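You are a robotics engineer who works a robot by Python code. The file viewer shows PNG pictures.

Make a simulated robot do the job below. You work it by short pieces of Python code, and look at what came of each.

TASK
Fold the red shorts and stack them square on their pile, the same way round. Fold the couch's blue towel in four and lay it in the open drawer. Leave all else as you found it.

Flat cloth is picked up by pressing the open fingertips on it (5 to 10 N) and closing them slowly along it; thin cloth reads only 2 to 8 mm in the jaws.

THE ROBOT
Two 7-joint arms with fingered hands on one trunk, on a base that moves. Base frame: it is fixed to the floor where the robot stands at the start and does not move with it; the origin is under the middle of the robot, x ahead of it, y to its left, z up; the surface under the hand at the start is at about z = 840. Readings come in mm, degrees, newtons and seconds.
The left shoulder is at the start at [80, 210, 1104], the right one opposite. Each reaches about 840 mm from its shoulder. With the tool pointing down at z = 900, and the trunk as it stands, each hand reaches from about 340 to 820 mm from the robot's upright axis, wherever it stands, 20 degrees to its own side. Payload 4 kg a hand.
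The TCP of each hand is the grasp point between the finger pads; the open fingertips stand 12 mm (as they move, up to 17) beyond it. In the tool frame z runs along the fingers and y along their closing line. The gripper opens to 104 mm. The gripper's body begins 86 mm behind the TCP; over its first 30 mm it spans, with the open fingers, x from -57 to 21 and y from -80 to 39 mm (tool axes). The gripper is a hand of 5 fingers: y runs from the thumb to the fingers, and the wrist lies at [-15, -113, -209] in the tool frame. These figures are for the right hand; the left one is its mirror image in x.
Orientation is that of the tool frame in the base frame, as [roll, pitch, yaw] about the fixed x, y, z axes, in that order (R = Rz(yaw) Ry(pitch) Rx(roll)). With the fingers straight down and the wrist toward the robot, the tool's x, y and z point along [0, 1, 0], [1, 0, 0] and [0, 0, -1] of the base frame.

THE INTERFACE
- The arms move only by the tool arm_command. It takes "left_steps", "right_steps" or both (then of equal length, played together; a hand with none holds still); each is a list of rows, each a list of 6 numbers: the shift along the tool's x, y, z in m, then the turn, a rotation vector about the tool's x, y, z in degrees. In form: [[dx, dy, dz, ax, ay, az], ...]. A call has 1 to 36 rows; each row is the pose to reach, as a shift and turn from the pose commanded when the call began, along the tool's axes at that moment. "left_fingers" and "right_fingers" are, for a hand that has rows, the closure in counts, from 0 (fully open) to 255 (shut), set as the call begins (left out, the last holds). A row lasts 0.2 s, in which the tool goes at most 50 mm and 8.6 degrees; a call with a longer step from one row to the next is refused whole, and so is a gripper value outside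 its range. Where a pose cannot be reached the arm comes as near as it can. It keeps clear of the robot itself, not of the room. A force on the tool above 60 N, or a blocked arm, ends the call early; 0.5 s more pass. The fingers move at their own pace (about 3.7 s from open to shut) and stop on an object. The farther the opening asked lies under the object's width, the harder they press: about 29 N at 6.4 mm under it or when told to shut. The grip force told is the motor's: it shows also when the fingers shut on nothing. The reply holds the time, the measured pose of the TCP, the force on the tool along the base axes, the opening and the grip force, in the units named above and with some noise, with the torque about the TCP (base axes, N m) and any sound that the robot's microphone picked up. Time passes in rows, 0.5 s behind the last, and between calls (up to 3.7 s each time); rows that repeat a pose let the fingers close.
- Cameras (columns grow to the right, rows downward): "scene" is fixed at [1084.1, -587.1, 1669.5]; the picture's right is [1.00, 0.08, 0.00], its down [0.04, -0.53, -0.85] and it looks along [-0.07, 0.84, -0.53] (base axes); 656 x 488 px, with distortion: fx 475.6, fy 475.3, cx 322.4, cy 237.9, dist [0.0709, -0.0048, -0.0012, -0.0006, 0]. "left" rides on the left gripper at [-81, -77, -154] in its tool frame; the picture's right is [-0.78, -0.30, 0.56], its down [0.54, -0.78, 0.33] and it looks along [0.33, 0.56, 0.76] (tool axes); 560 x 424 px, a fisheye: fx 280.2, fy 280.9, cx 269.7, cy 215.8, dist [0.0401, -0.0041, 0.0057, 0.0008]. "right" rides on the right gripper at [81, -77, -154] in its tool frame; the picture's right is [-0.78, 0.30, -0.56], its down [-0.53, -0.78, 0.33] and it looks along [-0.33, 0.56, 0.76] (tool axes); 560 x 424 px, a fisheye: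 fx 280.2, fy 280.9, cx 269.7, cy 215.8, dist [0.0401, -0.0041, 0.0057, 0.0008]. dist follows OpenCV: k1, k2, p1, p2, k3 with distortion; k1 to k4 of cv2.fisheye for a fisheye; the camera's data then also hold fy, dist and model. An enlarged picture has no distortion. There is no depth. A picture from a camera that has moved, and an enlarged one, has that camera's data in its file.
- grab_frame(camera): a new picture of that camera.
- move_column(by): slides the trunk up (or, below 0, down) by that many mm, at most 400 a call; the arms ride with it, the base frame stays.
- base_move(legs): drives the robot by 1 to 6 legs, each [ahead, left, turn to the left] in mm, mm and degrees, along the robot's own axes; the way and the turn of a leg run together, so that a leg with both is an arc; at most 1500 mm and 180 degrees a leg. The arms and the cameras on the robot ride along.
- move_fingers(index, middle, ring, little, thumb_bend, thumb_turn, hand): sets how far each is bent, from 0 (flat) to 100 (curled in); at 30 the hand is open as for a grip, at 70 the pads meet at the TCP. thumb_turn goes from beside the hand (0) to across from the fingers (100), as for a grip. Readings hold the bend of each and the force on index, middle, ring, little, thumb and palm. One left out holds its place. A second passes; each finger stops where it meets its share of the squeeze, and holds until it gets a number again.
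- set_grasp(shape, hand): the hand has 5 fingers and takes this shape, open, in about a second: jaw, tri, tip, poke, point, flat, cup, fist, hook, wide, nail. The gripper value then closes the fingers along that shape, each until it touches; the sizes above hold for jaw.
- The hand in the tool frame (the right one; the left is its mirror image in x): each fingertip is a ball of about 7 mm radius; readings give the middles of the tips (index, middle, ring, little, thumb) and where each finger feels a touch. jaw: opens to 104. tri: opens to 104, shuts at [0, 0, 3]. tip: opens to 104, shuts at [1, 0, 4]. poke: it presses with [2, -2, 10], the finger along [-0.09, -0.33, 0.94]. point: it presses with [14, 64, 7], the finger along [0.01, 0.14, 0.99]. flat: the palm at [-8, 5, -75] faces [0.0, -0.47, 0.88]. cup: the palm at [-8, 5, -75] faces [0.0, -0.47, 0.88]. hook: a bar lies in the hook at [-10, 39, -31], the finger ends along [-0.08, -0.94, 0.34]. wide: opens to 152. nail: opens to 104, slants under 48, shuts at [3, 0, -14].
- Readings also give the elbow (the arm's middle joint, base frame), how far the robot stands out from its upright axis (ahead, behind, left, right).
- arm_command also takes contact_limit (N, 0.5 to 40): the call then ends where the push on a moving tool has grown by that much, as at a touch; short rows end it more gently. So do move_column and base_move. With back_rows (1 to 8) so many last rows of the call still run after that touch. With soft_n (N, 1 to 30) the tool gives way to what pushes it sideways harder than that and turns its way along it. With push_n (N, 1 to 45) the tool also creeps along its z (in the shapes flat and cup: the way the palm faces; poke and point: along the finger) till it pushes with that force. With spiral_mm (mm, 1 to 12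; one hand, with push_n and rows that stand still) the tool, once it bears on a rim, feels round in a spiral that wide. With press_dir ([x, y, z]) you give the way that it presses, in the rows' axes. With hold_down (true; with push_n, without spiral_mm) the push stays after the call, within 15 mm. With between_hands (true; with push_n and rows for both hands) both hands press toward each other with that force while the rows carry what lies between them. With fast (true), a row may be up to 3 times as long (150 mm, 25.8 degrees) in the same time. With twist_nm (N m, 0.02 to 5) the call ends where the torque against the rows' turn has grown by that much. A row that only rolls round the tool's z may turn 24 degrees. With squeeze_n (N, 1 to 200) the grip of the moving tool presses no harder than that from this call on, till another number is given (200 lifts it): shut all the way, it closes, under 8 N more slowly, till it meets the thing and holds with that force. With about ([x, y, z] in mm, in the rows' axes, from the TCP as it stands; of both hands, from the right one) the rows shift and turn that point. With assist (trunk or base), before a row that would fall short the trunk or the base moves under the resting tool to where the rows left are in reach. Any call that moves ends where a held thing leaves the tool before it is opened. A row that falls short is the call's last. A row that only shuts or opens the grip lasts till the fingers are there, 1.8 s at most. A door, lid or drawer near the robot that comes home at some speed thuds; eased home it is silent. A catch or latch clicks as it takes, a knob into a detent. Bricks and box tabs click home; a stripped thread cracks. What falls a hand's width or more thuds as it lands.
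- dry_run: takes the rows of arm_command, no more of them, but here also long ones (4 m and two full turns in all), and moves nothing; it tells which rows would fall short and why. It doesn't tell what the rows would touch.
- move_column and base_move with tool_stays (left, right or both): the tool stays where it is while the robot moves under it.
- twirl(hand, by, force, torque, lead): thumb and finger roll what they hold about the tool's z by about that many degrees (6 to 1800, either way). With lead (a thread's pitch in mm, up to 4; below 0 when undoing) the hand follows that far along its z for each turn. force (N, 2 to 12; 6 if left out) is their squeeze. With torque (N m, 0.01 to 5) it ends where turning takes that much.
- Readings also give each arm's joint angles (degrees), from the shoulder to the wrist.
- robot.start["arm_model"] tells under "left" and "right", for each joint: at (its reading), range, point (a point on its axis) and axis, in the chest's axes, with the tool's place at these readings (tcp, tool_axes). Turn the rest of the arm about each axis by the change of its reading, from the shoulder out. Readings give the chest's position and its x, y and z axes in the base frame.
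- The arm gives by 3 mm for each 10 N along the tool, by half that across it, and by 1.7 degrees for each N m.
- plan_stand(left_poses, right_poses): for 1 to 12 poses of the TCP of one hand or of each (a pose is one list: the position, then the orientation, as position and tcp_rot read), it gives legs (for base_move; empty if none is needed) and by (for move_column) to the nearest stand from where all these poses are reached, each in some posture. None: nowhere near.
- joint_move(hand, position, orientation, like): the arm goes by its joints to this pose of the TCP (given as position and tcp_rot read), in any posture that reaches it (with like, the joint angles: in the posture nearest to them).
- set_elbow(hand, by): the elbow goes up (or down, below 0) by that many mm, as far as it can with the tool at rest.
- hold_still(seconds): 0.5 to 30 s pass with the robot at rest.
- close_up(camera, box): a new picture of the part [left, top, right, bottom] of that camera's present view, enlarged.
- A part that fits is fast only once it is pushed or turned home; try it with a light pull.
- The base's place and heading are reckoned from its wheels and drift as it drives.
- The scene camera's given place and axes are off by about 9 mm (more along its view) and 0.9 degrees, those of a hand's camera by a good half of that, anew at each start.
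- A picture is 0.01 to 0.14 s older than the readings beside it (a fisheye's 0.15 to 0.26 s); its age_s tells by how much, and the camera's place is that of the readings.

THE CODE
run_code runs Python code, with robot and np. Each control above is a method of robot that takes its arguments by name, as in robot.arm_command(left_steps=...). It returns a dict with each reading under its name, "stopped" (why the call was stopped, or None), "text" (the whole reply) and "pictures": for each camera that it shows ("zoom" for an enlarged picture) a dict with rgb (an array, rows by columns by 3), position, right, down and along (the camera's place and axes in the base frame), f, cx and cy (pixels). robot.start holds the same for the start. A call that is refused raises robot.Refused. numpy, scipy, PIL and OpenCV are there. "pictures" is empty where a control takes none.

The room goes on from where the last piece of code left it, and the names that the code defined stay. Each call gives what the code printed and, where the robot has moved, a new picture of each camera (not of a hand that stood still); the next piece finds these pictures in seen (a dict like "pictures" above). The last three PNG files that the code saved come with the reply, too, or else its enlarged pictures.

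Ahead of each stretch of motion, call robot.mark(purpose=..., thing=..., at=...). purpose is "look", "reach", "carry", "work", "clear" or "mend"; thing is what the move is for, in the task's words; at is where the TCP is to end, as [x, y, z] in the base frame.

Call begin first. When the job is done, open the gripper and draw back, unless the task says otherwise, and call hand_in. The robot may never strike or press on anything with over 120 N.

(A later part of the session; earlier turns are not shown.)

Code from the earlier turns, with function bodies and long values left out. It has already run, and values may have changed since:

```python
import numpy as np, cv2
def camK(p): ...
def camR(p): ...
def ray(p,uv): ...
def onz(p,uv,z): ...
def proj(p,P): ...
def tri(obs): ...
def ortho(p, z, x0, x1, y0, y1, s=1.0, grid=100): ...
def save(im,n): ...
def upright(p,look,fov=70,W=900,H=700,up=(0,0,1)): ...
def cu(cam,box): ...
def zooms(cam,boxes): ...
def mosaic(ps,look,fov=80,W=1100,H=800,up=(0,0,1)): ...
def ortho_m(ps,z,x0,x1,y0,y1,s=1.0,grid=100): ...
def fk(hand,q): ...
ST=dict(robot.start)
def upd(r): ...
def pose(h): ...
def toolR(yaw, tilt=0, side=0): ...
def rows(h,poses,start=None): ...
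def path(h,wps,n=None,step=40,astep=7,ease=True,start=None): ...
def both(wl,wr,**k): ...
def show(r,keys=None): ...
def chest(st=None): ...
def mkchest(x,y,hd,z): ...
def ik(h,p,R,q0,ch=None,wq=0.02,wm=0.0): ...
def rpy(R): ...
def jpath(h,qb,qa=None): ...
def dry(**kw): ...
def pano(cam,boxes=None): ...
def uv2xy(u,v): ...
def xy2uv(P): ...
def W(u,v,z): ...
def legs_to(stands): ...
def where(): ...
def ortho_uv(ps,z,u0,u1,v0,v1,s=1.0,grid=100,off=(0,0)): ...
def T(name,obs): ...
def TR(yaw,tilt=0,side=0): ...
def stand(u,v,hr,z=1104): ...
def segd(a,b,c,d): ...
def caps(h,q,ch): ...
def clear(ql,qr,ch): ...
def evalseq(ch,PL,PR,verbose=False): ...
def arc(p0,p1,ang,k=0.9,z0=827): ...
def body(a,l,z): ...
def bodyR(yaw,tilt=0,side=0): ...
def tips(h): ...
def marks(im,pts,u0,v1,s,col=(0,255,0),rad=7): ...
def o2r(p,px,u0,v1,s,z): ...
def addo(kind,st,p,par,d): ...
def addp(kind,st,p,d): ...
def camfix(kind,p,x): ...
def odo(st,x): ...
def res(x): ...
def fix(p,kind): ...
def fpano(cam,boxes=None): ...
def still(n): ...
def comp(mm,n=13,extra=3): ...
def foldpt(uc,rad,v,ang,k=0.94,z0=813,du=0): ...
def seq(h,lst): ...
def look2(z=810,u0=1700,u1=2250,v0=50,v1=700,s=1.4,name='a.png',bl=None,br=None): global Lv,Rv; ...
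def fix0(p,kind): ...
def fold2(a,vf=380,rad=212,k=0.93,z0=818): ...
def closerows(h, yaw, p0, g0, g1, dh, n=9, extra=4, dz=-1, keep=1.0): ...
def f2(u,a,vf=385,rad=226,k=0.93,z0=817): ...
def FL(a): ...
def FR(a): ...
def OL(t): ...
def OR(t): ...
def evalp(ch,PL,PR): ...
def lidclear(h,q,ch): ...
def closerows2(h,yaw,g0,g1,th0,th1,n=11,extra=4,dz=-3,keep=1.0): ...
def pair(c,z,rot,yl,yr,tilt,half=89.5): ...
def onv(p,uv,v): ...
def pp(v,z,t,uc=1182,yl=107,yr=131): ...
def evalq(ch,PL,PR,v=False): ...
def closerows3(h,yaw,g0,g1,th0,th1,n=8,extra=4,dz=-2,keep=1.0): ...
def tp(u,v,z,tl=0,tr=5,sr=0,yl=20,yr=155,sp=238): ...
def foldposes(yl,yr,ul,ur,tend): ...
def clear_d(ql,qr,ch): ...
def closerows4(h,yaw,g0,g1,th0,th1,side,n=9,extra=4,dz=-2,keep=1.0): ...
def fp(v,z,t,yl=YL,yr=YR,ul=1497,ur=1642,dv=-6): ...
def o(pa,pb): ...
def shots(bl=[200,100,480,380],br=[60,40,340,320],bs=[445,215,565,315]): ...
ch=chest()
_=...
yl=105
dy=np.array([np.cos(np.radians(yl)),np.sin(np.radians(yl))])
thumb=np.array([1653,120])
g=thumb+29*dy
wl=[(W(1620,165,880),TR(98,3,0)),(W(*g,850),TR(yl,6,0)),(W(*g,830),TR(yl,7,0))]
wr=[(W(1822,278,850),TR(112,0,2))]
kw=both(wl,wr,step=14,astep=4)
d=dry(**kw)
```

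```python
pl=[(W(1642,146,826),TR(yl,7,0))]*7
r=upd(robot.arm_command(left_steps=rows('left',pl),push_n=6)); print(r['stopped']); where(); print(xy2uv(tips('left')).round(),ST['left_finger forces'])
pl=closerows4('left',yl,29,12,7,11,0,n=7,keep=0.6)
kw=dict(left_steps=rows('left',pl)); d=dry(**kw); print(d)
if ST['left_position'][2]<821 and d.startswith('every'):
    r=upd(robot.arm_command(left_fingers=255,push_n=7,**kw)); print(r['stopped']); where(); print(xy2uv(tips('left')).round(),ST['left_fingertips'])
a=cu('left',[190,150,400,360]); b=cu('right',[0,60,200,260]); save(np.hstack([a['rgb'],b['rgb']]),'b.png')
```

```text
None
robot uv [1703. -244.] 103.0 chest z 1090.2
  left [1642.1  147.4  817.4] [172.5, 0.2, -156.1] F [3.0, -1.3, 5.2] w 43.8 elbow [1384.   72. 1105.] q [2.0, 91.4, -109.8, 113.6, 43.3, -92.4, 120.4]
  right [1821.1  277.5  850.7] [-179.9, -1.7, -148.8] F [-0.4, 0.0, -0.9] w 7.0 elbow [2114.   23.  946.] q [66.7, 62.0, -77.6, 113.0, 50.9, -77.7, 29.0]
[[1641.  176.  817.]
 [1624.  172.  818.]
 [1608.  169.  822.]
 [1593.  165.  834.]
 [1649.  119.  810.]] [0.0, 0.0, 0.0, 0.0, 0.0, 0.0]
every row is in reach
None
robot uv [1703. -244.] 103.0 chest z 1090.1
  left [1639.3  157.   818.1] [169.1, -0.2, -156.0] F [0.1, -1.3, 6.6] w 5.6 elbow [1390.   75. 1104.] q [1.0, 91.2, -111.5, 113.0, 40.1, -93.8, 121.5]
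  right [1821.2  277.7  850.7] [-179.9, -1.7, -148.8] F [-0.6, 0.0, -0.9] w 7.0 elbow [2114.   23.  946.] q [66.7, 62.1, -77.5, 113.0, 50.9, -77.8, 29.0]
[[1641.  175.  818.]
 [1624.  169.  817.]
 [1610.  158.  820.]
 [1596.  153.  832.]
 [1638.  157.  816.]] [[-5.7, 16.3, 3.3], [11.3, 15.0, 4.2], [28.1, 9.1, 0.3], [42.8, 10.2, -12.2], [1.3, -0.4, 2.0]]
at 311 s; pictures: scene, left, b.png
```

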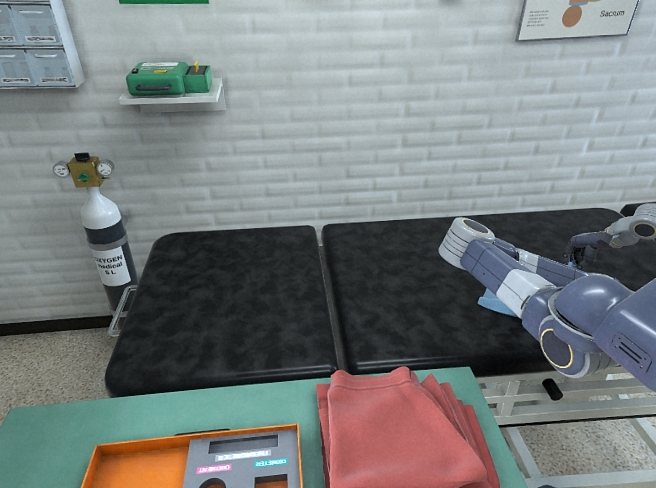

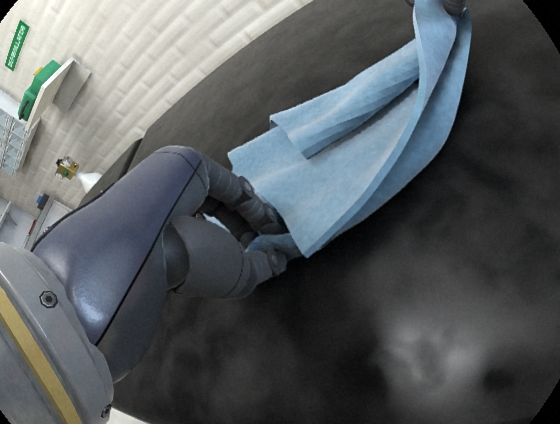

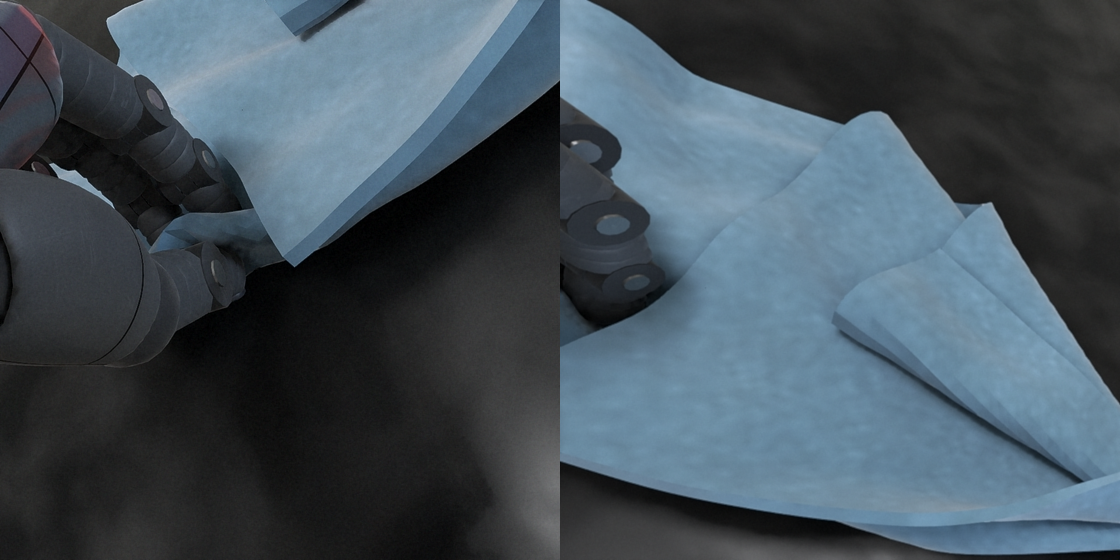

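```python
wl=[(W(1632,168,850),TR(103,9,0)),(W(1590,245,945),TR(94,4,0)),(W(1530,370,1050),TR(85,0,0))]
wr=[(W(1818,282,875),TR(112,0,2)),(W(1797,322,955),TR(110,0,2)),(W(1752,380,1050),TR(105,0,2))]
kw=both(wl,wr,step=22); d=dry(**kw); print(len(kw['left_steps']),d)
if d.startswith('every'):
    robot.mark(purpose='mend',thing='blue towel',at=[float(a) for a in wl[-1][0]])
    r=upd(robot.arm_command(**kw)); print(r['stopped']); where()
    _=shots([200,40,560,400],[0,40,360,400],[420,140,620,290])
```

```text
19 every row is in reach
None
robot uv [1703. -244.] 103.0 chest z 1089.9
  left [1530.1  371.  1044.9] [-179.7, -0.2, -175.9] F [1.2, 0.7, -2.6] w 5.2 elbow [1325.   29. 1181.] q [15.9, 108.1, -82.1, 60.8, 84.1, -73.3, 30.0]
  right [1752.5  380.4 1050. ] [179.8, -2.3, -156.1] F [-0.2, 0.0, -1.1] w 7.0 elbow [2027.  150. 1098.] q [37.0, 93.7, -57.7, 80.3, 65.7, -91.5, 35.8]
at 318 s; pictures: scene, right, left, b.png, c.png
```

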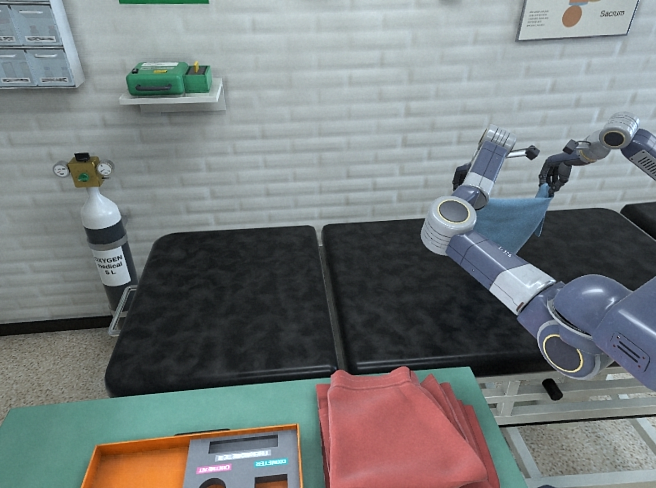

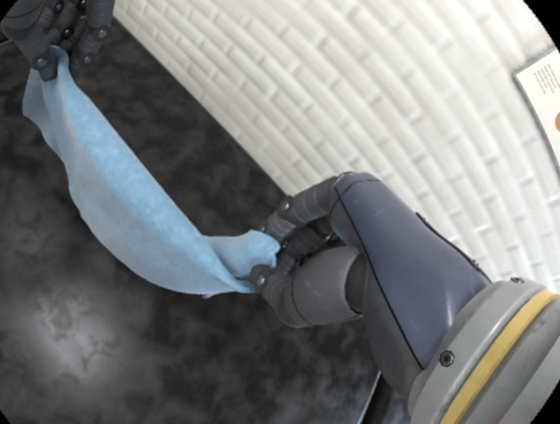

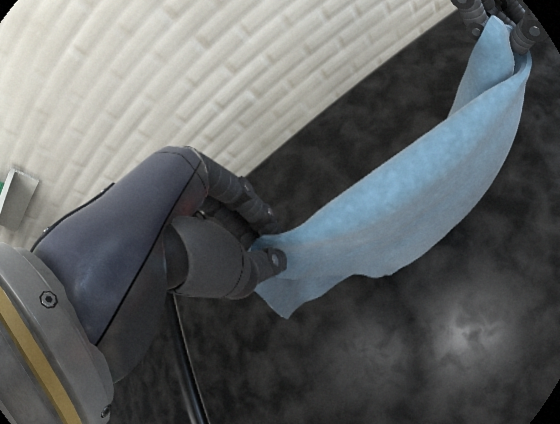

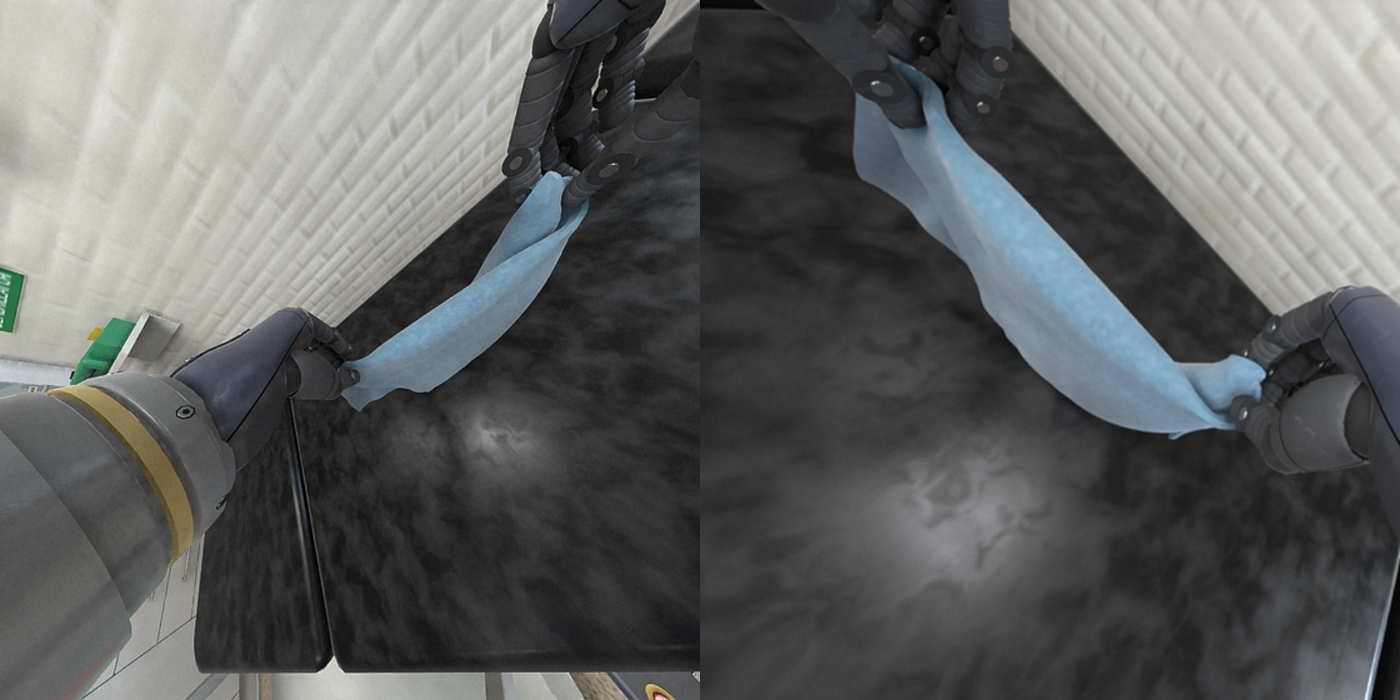

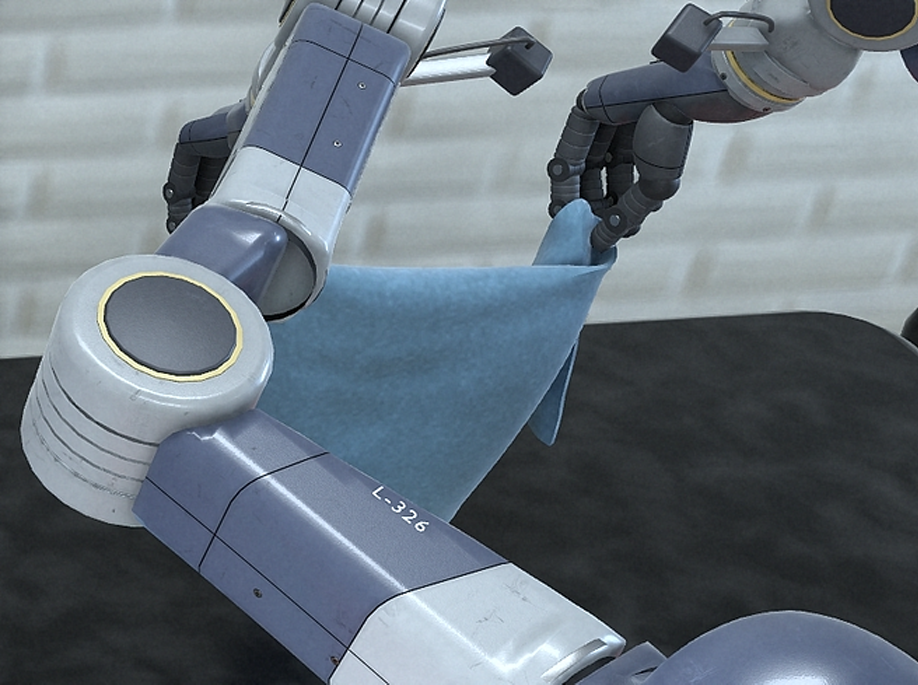

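```python
ch=chest()
for p in [(1750,430,1050),(1780,430,1050),(1760,460,1050),(1760,300,825)]:
    for y in (50,60,75):
      for t,sd in((0,0),(15,0),(0,-20),(15,-20)):
        s=ik('right',W(*p),TR(y,t,sd),ST['right_joint angles'],ch,wm=.6); print(p,y,t,sd,s['q'],s['err'],s['margin'],xy2uv(s['elbow']).round())
a=cu('left',[420,0,560,140]); b=cu('right',[170,190,310,330]); save(np.hstack([a['rgb'],b['rgb']]),'b.png')
```

```text
(1750, 430, 1050) 50 0 0 [  14.9  102.5  -72.1   52.3   49.7 -108.5   78.1] 0.0 6.5 [1921.  179. 1148.]
(1750, 430, 1050) 50 15 0 [  14.9  100.5  -76.8   62.8   38.5 -109.8   84.2] 0.0 5.2 [1921.  180. 1139.]
(1750, 430, 1050) 50 0 -20 [  -3.5  104.9  -81.2   21.6   43.6 -111.4   57. ] 0.0 3.6 [1828.  169. 1163.]
(1750, 430, 1050) 50 15 -20 [  -0.4  102.6  -86.1   36.8   37.1 -113.8   67.5] 0.0 1.2 [1843.  175. 1153.]
(1750, 430, 1050) 60 0 0 [  18.9  101.6  -70.1   57.7   51.2 -104.5   71. ] 0.0 10.5 [1941.  177. 1142.]
(1750, 430, 1050) 60 15 0 [  20.2   99.1  -74.    70.2   39.  -104.7   78.4] 0.0 10.3 [1948.  177. 1131.]
(1750, 430, 1050) 60 0 -20 [   3.3  104.5  -79.9   34.8   46.3 -109.8   54.3] 0.0 5.2 [1862.  175. 1161.]
(1750, 430, 1050) 60 15 -20 [   6.4  102.6  -84.2   49.7   38.5 -111.    65.3] 0.0 4.0 [1878.  178. 1152.]
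(1750, 430, 1050) 75 0 0 [ 24.1  99.9 -67.1  63.3  54.1 -98.1  58.8] 0.0 16.9 [1967.  172. 1133.]
(1750, 430, 1050) 75 15 0 [ 27.6  96.3 -69.6  78.4  40.9 -95.7  67.5] 0.0 19.3 [1985.  170. 1115.]
(1750, 430, 1050) 75 0 -20 [  11.4  103.9  -77.4   48.8   49.2 -105.    47.6] 0.0 10.0 [1903.  177. 1157.]
(1750, 430, 1050) 75 15 -20 [  15.4  101.9  -80.5   64.6   39.6 -104.5   59.6] 0.0 10.5 [1924.  178. 1147.]
(1780, 430, 1050) 50 0 0 [  20.2  102.1  -71.2   56.4   50.5 -108.3   77. ] 0.0 6.7 [1947.  175. 1146.]
(1780, 430, 1050) 50 15 0 [  20.3  100.1  -75.7   67.2   39.  -109.4   83.3] 0.0 5.6 [1949.  176. 1136.]
(1780, 430, 1050) 50 0 -20 [   3.7  104.7  -80.7   30.    45.5 -112.7   58. ] 0.0 2.3 [1864.  176. 1162.]
(1780, 430, 1050) 50 15 -20 [   6.   103.5  -87.4   43.9   40.5 -114.    68.7] 0.0 1.0 [1876.  177. 1158.]
(1780, 430, 1050) 60 0 0 [  23.9  101.1  -69.2   61.2   51.9 -104.1   69.6] 0.0 10.9 [1966.  172. 1140.]
(1780, 430, 1050) 60 15 0 [  25.4   98.5  -72.9   74.    39.4 -104.1   77. ] 0.0 10.9 [1974.  171. 1127.]
(1780, 430, 1050) 60 0 -20 [   9.5  104.5  -79.3   41.    47.7 -110.2   54.4] 0.0 4.8 [1893.  177. 1160.]
(1780, 430, 1050) 60 15 -20 [  12.2  102.7  -83.4   55.4   39.3 -111.    65.3] 0.0 4.0 [1907.  179. 1153.]
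(1780, 430, 1050) 75 0 0 [ 28.9  99.3 -66.   66.2  54.9 -97.7  56.9] 0.0 17.3 [1990.  166. 1129.]
(1780, 430, 1050) 75 15 0 [ 32.6  95.5 -68.3  81.3  41.5 -94.9  65.4] 0.0 20.1 [2010.  161. 1110.]
(1780, 430, 1050) 75 0 -20 [  16.9  103.8  -76.6   53.5   50.2 -104.9   47. ] 0.0 10.1 [1931.  175. 1156.]
(1780, 430, 1050) 75 15 -20 [  20.9  101.7  -79.5   69.    40.1 -103.9   58.8] 0.0 11.1 [1952.  174. 1146.]
(1760, 460, 1050) 50 0 0 [  12.6  102.7  -72.3   43.1   47.6 -103.8   72.7] 0.0 11.2 [1908.  179. 1149.]
(1760, 460, 1050) 50 15 0 [  13.9  100.2  -76.8   55.6   36.8 -104.8   80.3] 0.0 10.2 [1916.  181. 1137.]
(1760, 460, 1050) 50 0 -20 [ -10.8  105.5  -82.5    3.    40.5 -102.1   49.3] 3.3 1.0 [1793.  157. 1167.]
(1760, 460, 1050) 50 15 -20 [  -3.9  102.2  -86.5   25.3   34.7 -107.    62.7] 0.0 8.0 [1825.  172. 1151.]
(1760, 460, 1050) 60 0 0 [  16.9  101.7  -70.3   49.1   49.5 -100.1   65.8] 0.0 14.9 [1931.  178. 1143.]
(1760, 460, 1050) 60 15 0 [ 19.5  98.8 -74.   63.5  37.7 -99.8  74.5] 0.0 15.2 [1945.  178. 1129.]
(1760, 460, 1050) 60 0 -20 [  -1.2  104.7  -80.2   21.4   43.4 -103.3   47.8] 0.0 11.7 [1839.  171. 1162.]
(1760, 460, 1050) 60 15 -20 [   4.6  102.1  -84.1   41.2   36.3 -105.5   61.1] 0.0 9.5 [1868.  178. 1150.]
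(1760, 460, 1050) 75 0 0 [ 22.3 100.1 -67.2  55.1  53.  -94.1  53.6] 0.0 20.9 [1957.  175. 1134.]
(1760, 460, 1050) 75 15 0 [ 26.9  96.1 -69.6  71.8  40.2 -91.1  63.6] 0.0 23.9 [1982.  171. 1114.]
(1760, 460, 1050) 75 0 -20 [   8.8  103.7  -77.4   39.3   47.1 -100.2   42.2] 0.0 14.8 [1890.  178. 1156.]
(1760, 460, 1050) 75 15 -20 [ 14.5 101.2 -80.4  57.6  37.9 -99.6  55.7] 0.0 15.4 [1920.  179. 1144.]
(1760, 300, 825) 50 0 0 [  29.5   70.6  -83.5   94.8   35.3 -111.7  106.5] 0.0 3.3 [1991.  149.  987.]
(1760, 300, 825) 50 15 0 [  23.8   77.2  -97.8   96.2   32.8 -114.   119.7] 0.0 1.0 [1966.  169. 1025.]
(1760, 300, 825) 50 0 -20 [  17.4   83.2  -94.4   76.5   54.8 -114.   101.1] 0.0 1.0 [1934.  181. 1055.]
(1760, 300, 825) 50 15 -20 [   9.9   88.9 -109.5   77.6   57.6 -114.   114.4] 0.0 1.0 [1894.  185. 1090.]
(1760, 300, 825) 60 0 0 [  33.3   69.7  -84.1   98.8   33.4 -106.5   97.6] 0.0 8.5 [2008.  141.  983.]
(1760, 300, 825) 60 15 0 [  29.8   67.   -91.6  102.3   16.9 -111.7  103.3] 0.0 3.3 [1991.  143.  972.]
(1760, 300, 825) 60 0 -20 [  20.3   78.7  -90.    82.6   45.  -113.9   91.7] 0.0 1.1 [1949.  174. 1030.]
(1760, 300, 825) 60 15 -20 [  14.7   85.  -105.    85.5   45.9 -114.   107.3] 0.0 1.0 [1920.  183. 1068.]
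(1760, 300, 825) 75 0 0 [ 39.6  68.3 -84.7 103.5  32.3 -97.4  83.4] 0.0 17.6 [2033.  124.  976.]
(1760, 300, 825) 75 15 0 [ 39.4  64.7 -93.6 109.7  12.5 -99.5  90.7] 0.0 15.5 [2030.  119.  962.]
(1760, 300, 825) 75 0 -20 [  25.3   77.8  -91.    91.    40.1 -107.8   81.3] 0.0 7.2 [1973.  167. 1026.]
(1760, 300, 825) 75 15 -20 [  23.2   74.7  -97.3   96.3   25.  -112.7   90.4] 0.0 2.3 [1962.  167. 1012.]
at 319 s; pictures: b.png
```

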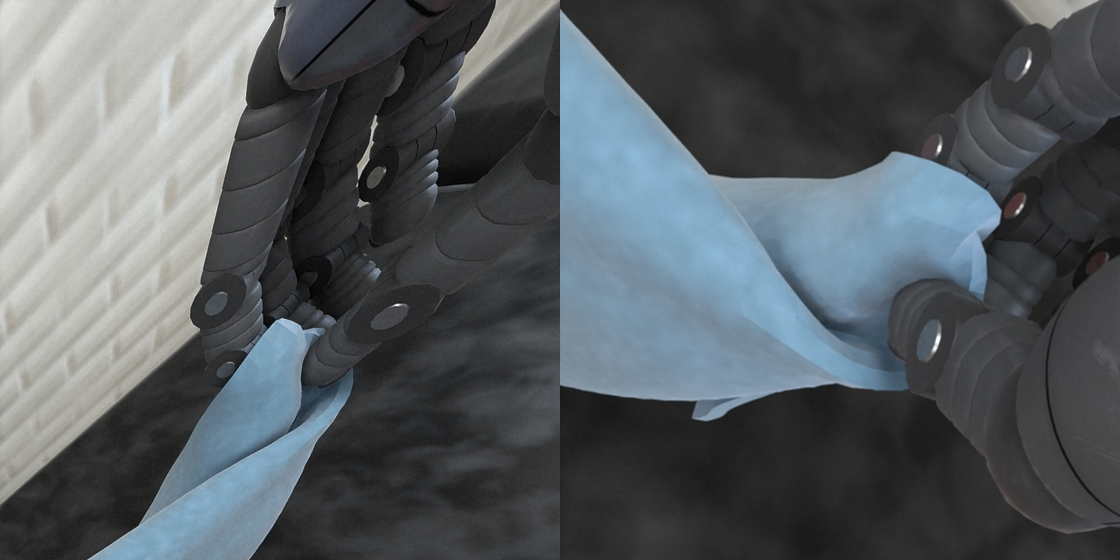

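```python
wl=[(W(1550,315,1050),TR(95,0,0))]
wr=[(W(1760,430,1050),TR(62,5,0))]
kw=both(wl,wr,step=14,astep=4.5); d=dry(**kw); print(len(kw['left_steps']),d)
print(evalq(chest(),wl,wr))
if d.startswith('every'):
    robot.mark(purpose='mend',thing='blue towel',at=[float(a) for a in wr[-1][0]])
    r=upd(robot.arm_command(**kw)); print(r['stopped']); where()
    _=shots([240,0,540,330],[30,60,330,360],[420,140,620,290])
```

```text
13 every row is in reach
{'err': 0, 'el': 64.6, 'clear': 29, 'marg': 16.2}
None
robot uv [1703. -244.] 103.0 chest z 1089.4
  left [1549.1  314.9 1050.3] [180.0, 0.0, -166.1] F [0.0, 0.6, -1.8] w 4.9 elbow [1314.   17. 1192.] q [19.0, 110.6, -79.4, 76.1, 78.8, -81.4, 51.6]
  right [1760.4  429.9 1050.5] [175.0, 0.3, 161.1] F [0.0, -0.1, -0.2] w 6.6 elbow [1956.  172. 1134.] q [22.4, 99.9, -69.2, 65.1, 46.9, -104.2, 71.0]
at 323 s; pictures: scene, right, left, b.png, c.png
```

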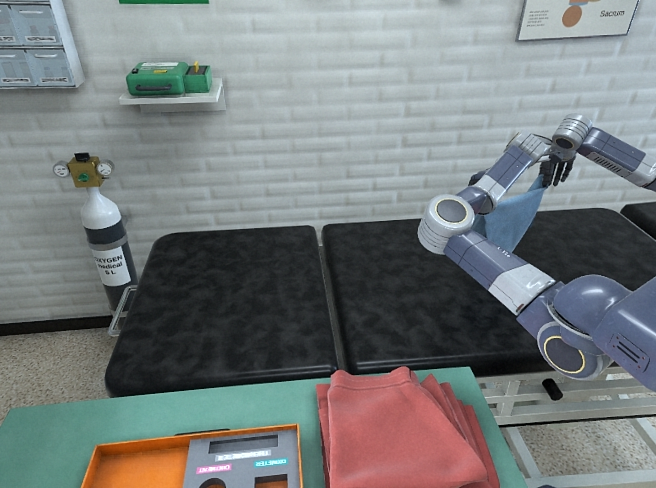

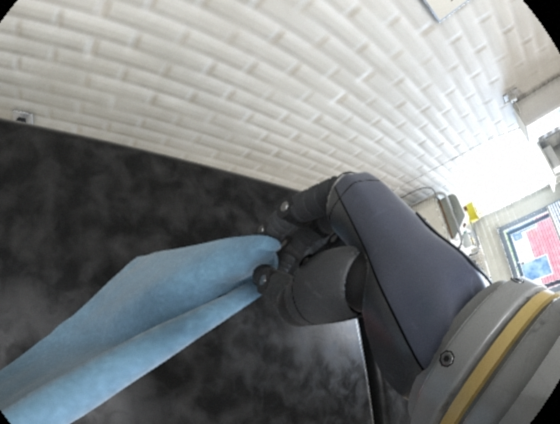

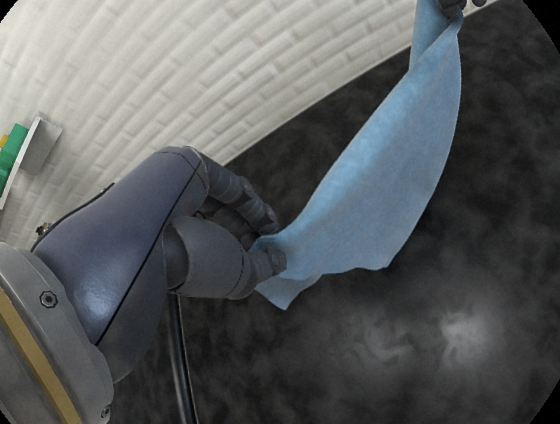

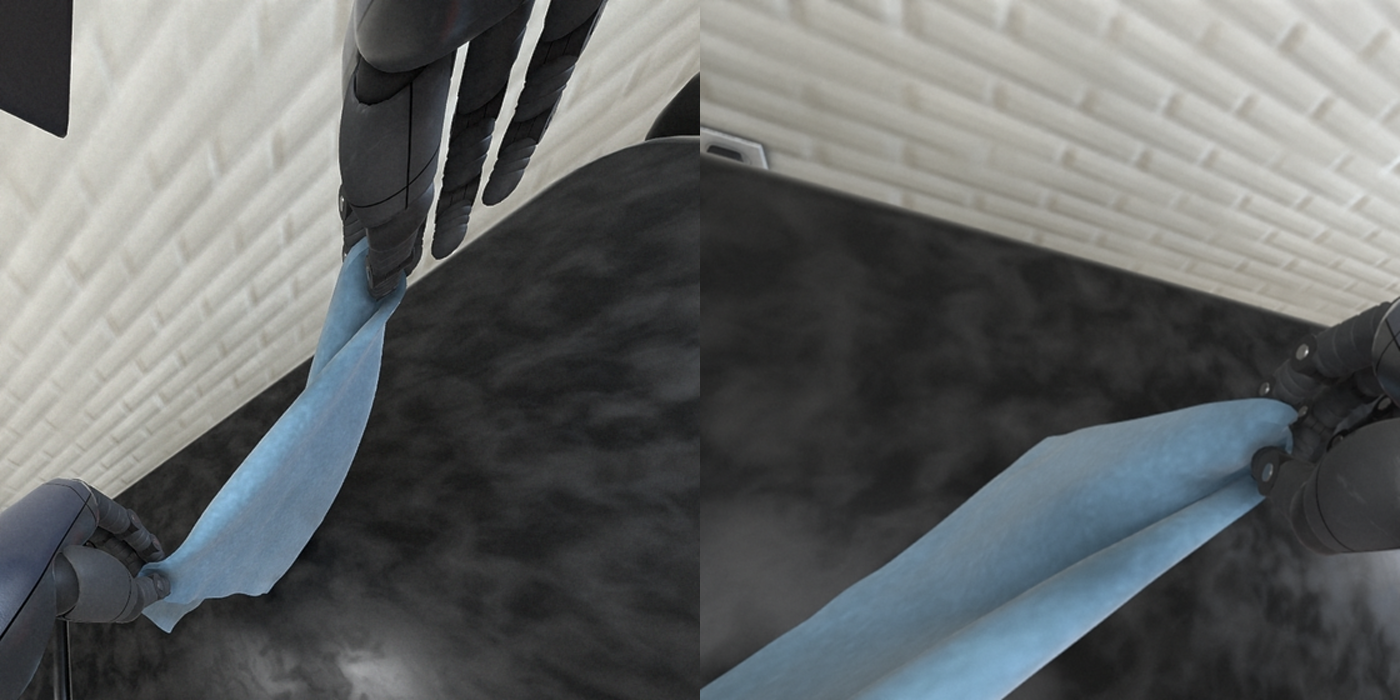

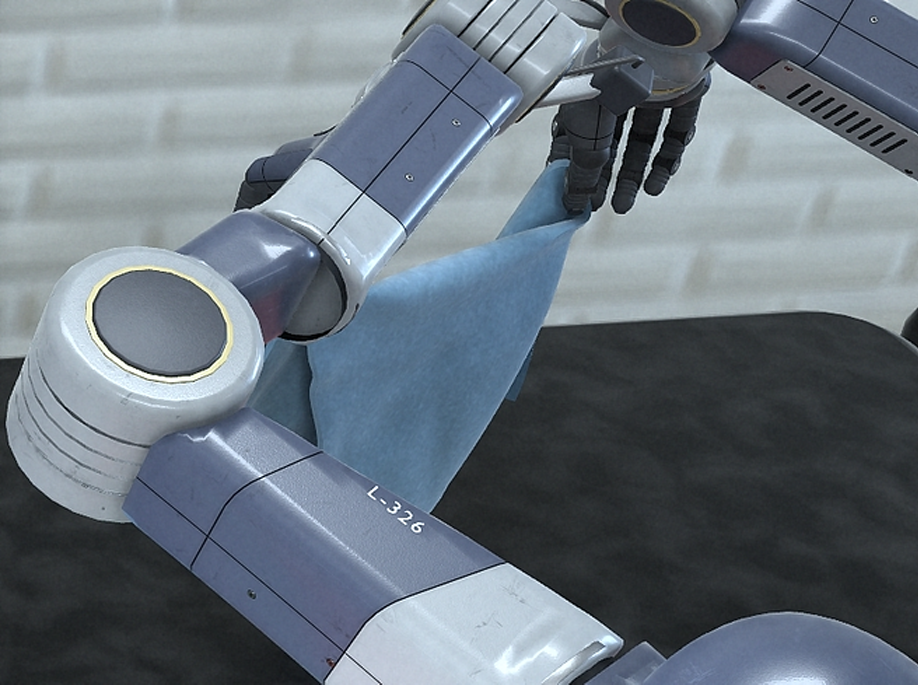

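```python
def lay(dv,z,yl,yr,tl=0,tr=0): return (W(1520-0.19*dv,415+dv,z),TR(yl,tl)),(W(1756-0.19*dv,460+dv,z+2),TR(yr,tr))
ws=[lay(0,1048,92,78),lay(-12,1015,94,82),lay(-70,945,96,86,2,0),lay(-140,875,98,90,5,0),lay(-195,836,99,92,8,0),lay(-215,825,100,94,9,0)]
kw=both([w[0] for w in ws],[w[1] for w in ws],step=22); d=dry(**kw); print(len(kw['left_steps']),d)
print(evalq(chest(),[w[0] for w in ws],[w[1] for w in ws]))
if d.startswith('every'):
    robot.mark(purpose='mend',thing='blue towel',at=[float(a) for a in ws[-1][1][0]])
    r=upd(robot.arm_command(**kw)); print(r['stopped']); where()
    look2(810,1460,1880,130,520,1.6)
    _=shots([200,0,540,340],[0,0,340,340],[440,200,620,335])
```

```text
24 every row is in reach
{'err': 0, 'el': 45.2, 'clear': 27, 'marg': 19.6}
None
robot uv [1703. -244.] 103.0 chest z 1088.8
  left [1561.4  199.3  825.6] [170.9, 0.1, -161.2] F [1.1, 2.6, -0.3] w 4.9 elbow [1281.   12. 1081.] q [25.1, 87.4, -105.9, 115.1, 33.5, -79.6, 98.6]
  right [1796.2  245.1  826.9] [-180.0, -0.1, -167.0] F [-1.0, 0.3, 0.5] w 6.3 elbow [2104.   59.  972.] q [59.5, 67.1, -90.3, 120.5, 35.8, -86.2, 65.9]
at 329 s; pictures: scene, right, left, a.png, b.png, c.png
```

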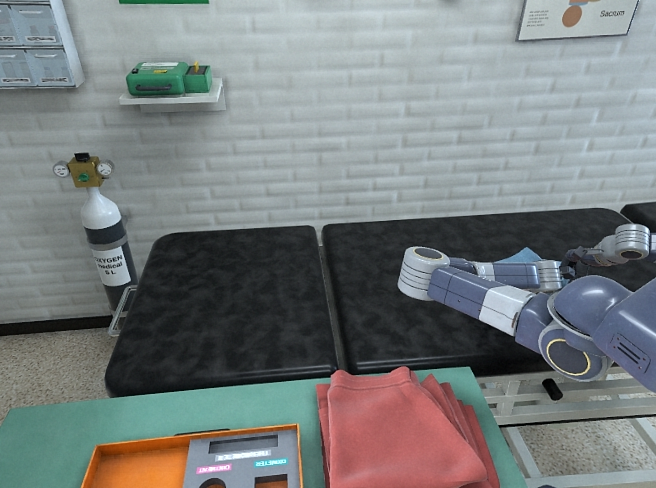

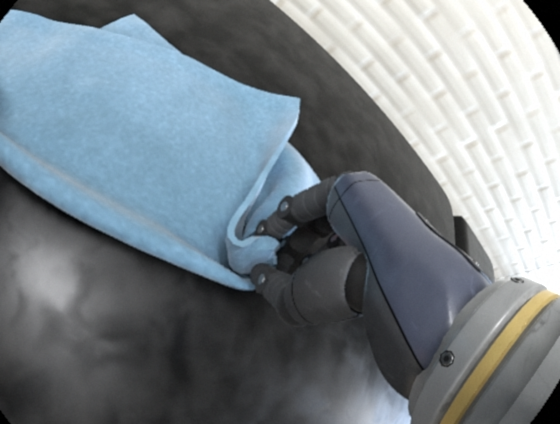

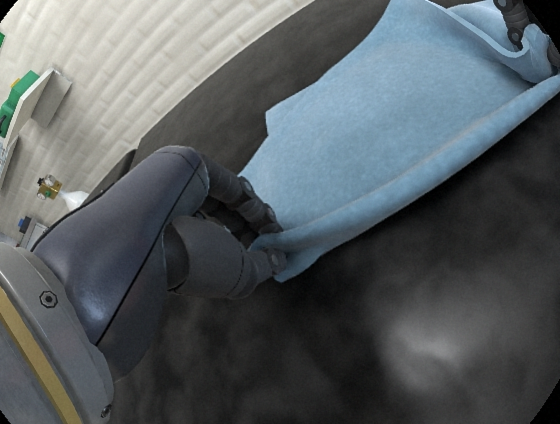

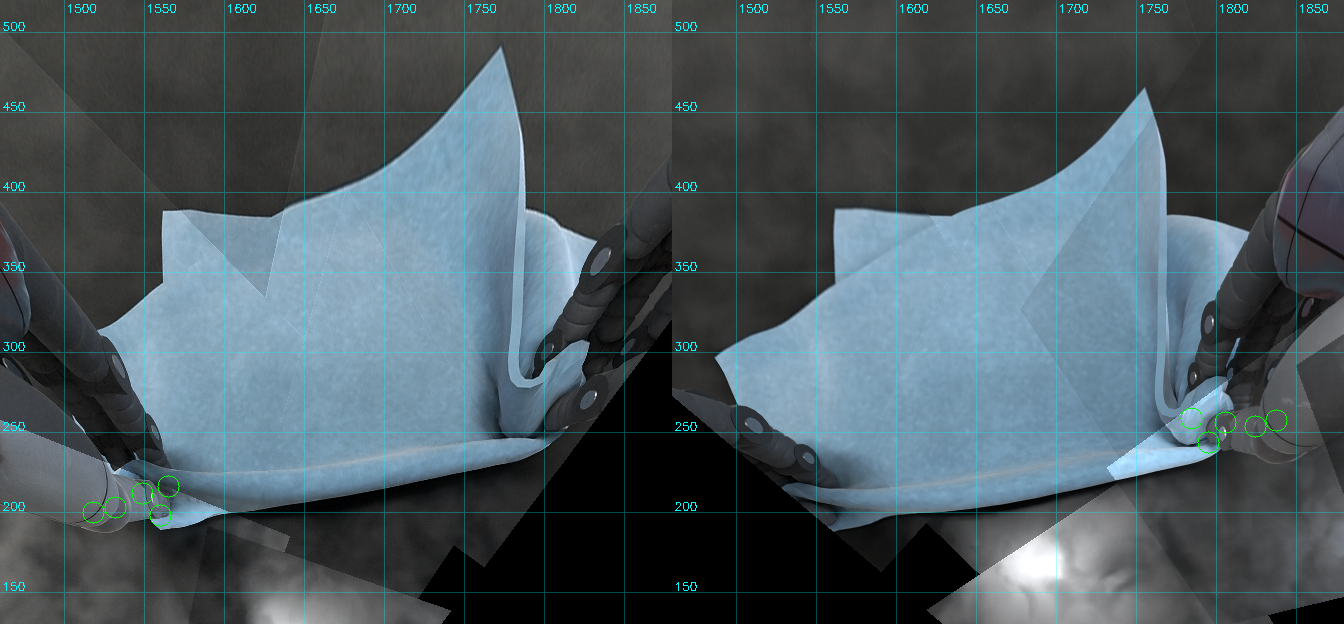

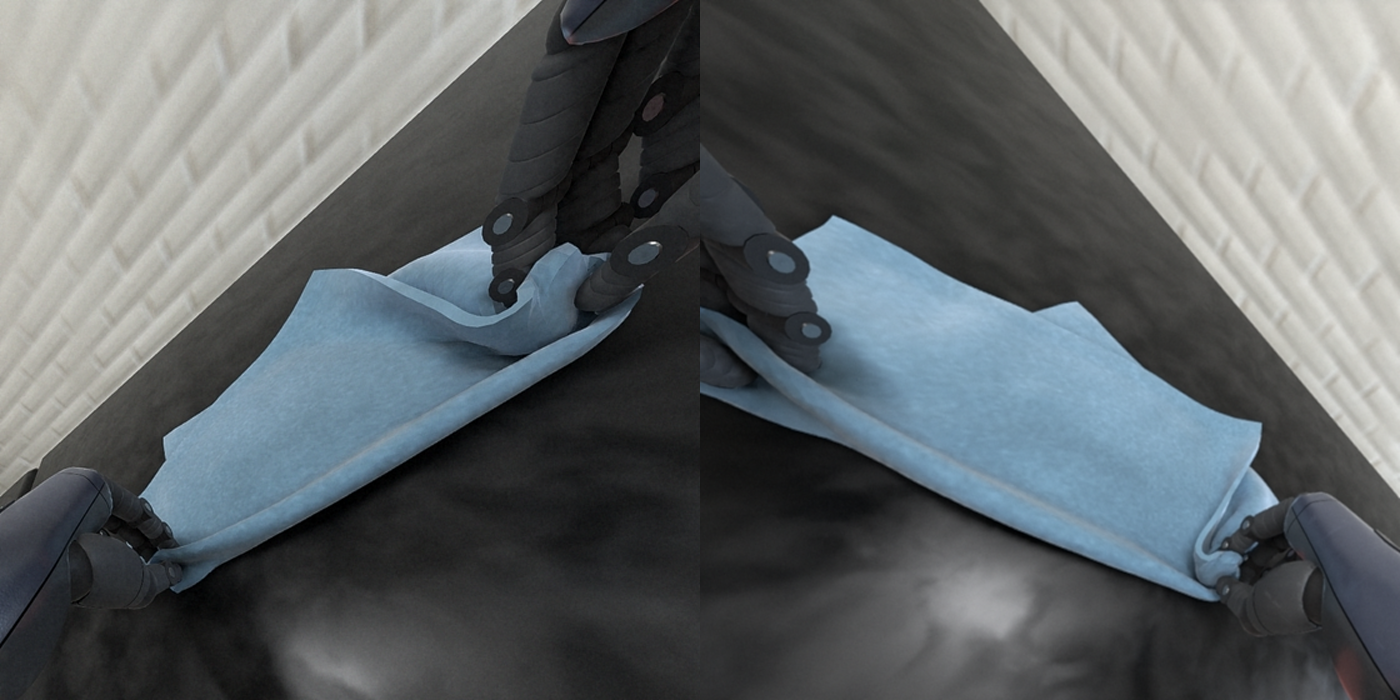

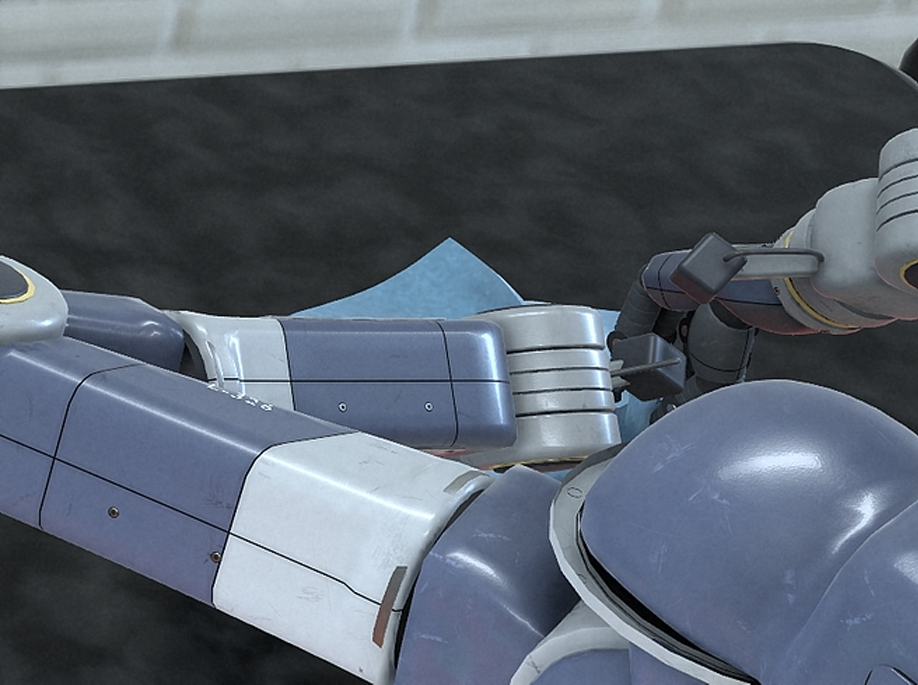

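```python
def relrows(h,yaw,tilt,shift,n,rise,side=0):
    p0=xy2uv(ST[h+'_position']); d=np.array([np.cos(np.radians(yaw)),np.sin(np.radians(yaw))])
    out=[(W(*(p0[:2]+d*shift*(i+1)/n),p0[2]),TR(yaw,tilt,side)) for i in range(n)]
    return out
pl=relrows('left',100,9,-20,10,0); pr=relrows('right',94,0,-20,10,0)
pl+=path('left',[(W(1563,182,860),TR(100,5)),(W(1540,225,905),TR(100,0)),(W(1520,270,915),TR(100,0))],n=9,start=pl[-1])
pr+=path('right',[(W(1798,226,865),TR(95,0)),(W(1795,280,920),TR(102,0)),(W(1785,350,935),TR(110,0))],n=9,start=pr[-1])
kw=dict(left_steps=rows('left',pl),right_steps=rows('right',pr)); d=dry(**kw); print(d)
if d.startswith('every'):
    robot.mark(purpose='mend',thing='blue towel',at=[float(a) for a in pr[-1][0]])
    r=upd(robot.arm_command(left_fingers=130,right_fingers=130,**kw)); print(r['stopped']); where()
    look2(806,1430,1880,130,540,1.5)
    _=shots([200,0,540,340],[0,60,340,400],[440,200,620,335])
```

```text
every row is in reach
None
robot uv [1703. -244.] 103.0 chest z 1089.9
  left [1519.8  271.1  914.9] [-179.6, 0.1, -160.7] F [-0.3, 0.8, -1.2] w 51.8 elbow [ 1.268e+03 -1.000e+00  1.121e+03] q [28.4, 96.0, -87.9, 96.3, 62.3, -76.6, 69.0]
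  right [1784.9  350.3  935.3] [180.0, -0.1, -151.1] F [0.4, 0.1, -0.2] w 51.8 elbow [2080.  108. 1032.] q [49.7, 80.3, -68.9, 96.4, 60.7, -81.0, 34.0]
at 333 s; pictures: scene, right, left, a.png, b.png, c.png
```

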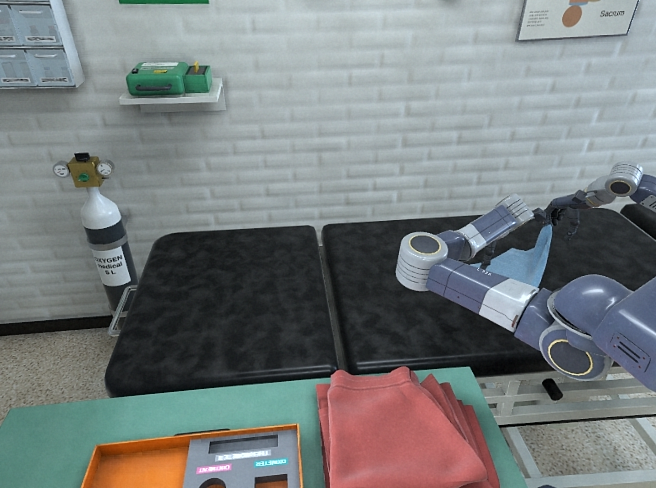

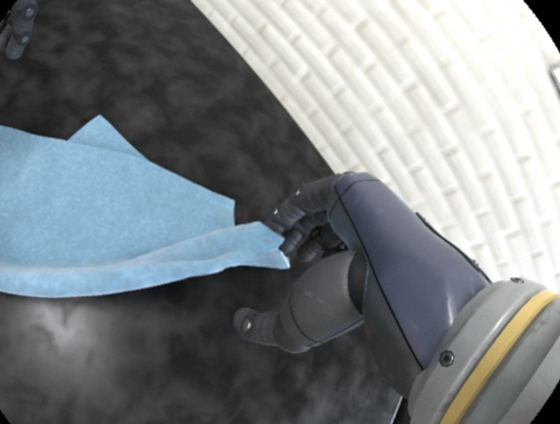

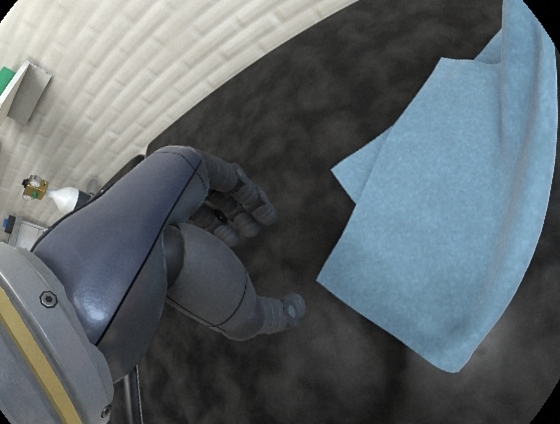

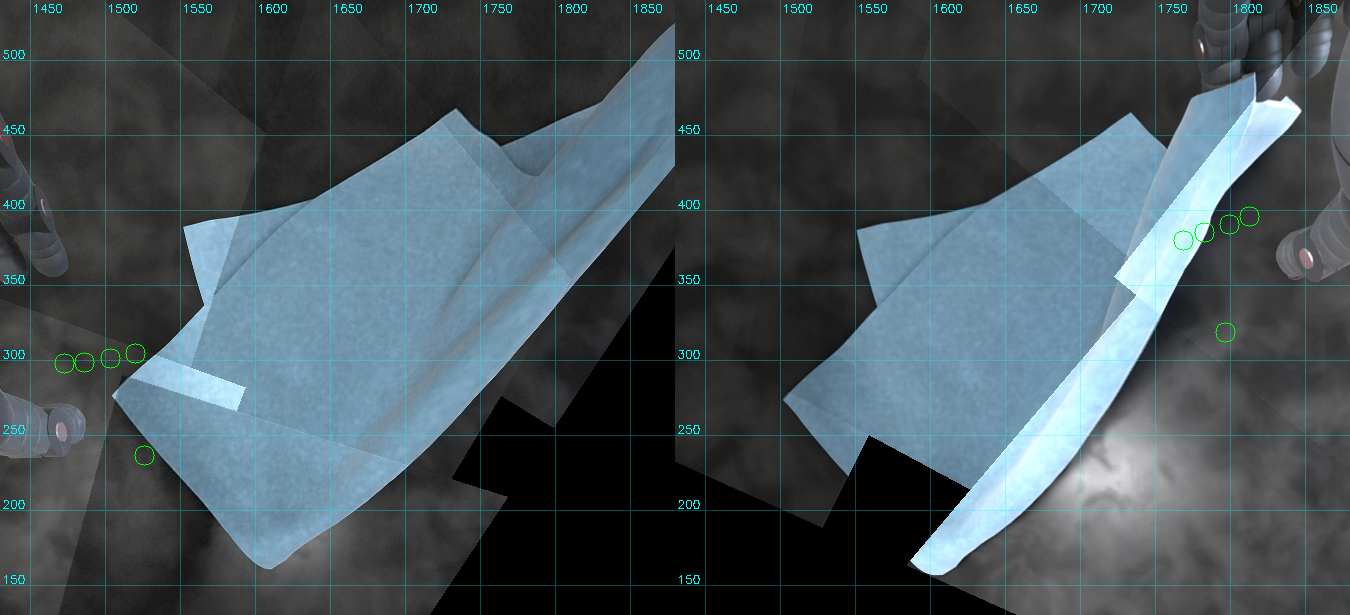

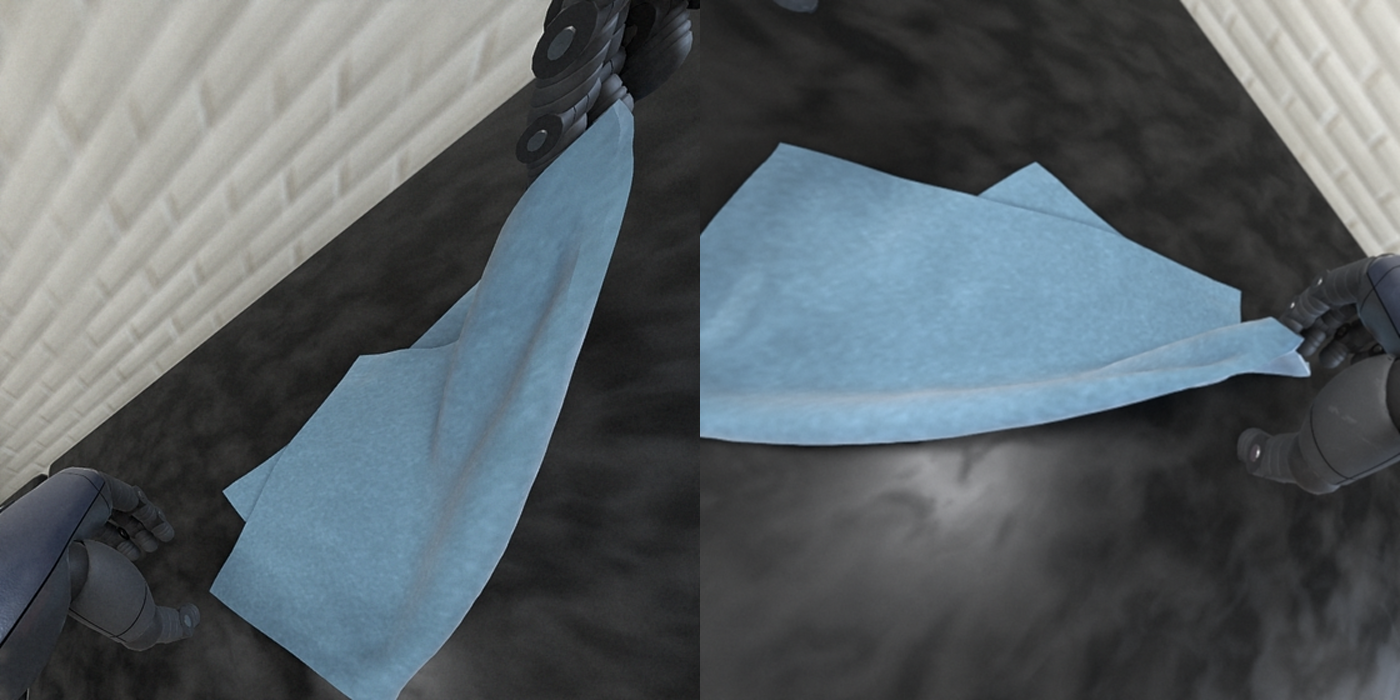

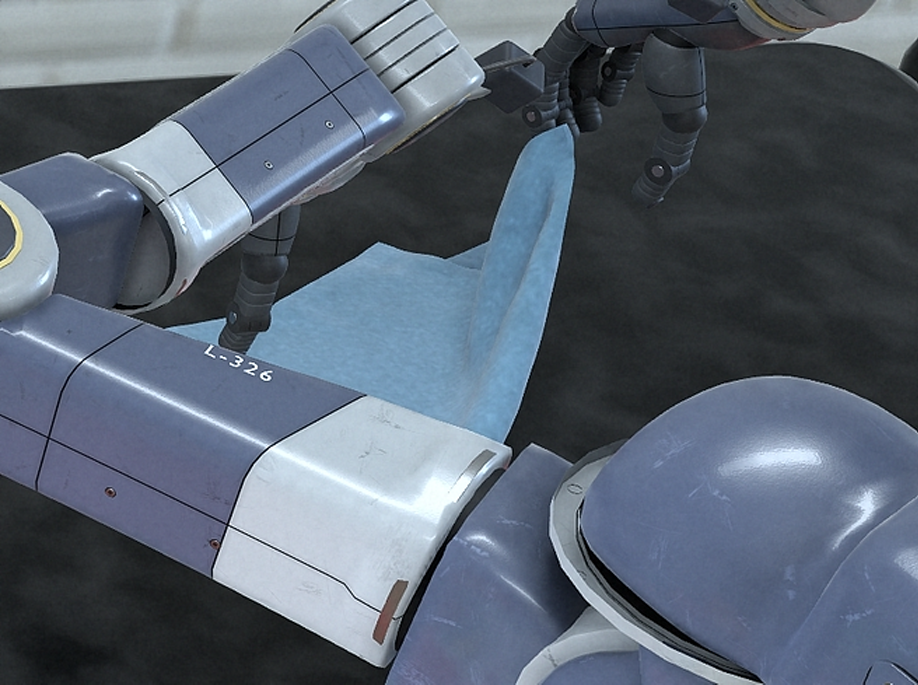

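```python
print(ST['right_fingertips'],ST['right_finger forces'],ST['right_bend'],ST.get('right_touch'))
a=cu('left',[460,0,560,70]); b=cu('right',[235,190,325,280]); save(np.hstack([cv2.resize(a['rgb'],(700,700),interpolation=cv2.INTER_CUBIC),cv2.resize(b['rgb'],(700,700),interpolation=cv2.INTER_CUBIC)]),'b.png')
c=cu('scene',[528,208,574,243]); im=c['rgb'].astype(float); im=np.clip((im/255)**0.8*1.25*255,0,255).astype(np.uint8); save(cv2.resize(im,None,fx=1.4,fy=1.4,interpolation=cv2.INTER_CUBIC),'c.png')
```

```text
[[5.3, 33.2, 3.4], [-10.0, 33.3, 4.4], [-27.5, 33.3, -0.2], [-41.4, 33.7, -11.1], [-0.4, -33.9, 2.8]] [0.0, 0.1, 0.0, 0.0, 0.0, 0.0] [50.0, 50.0, 51.0, 51.0, 52.0, 100.0] [None, [-12.7, 2.9, 12.6], None, None, None]
at 333 s; pictures: b.png, c.png
```

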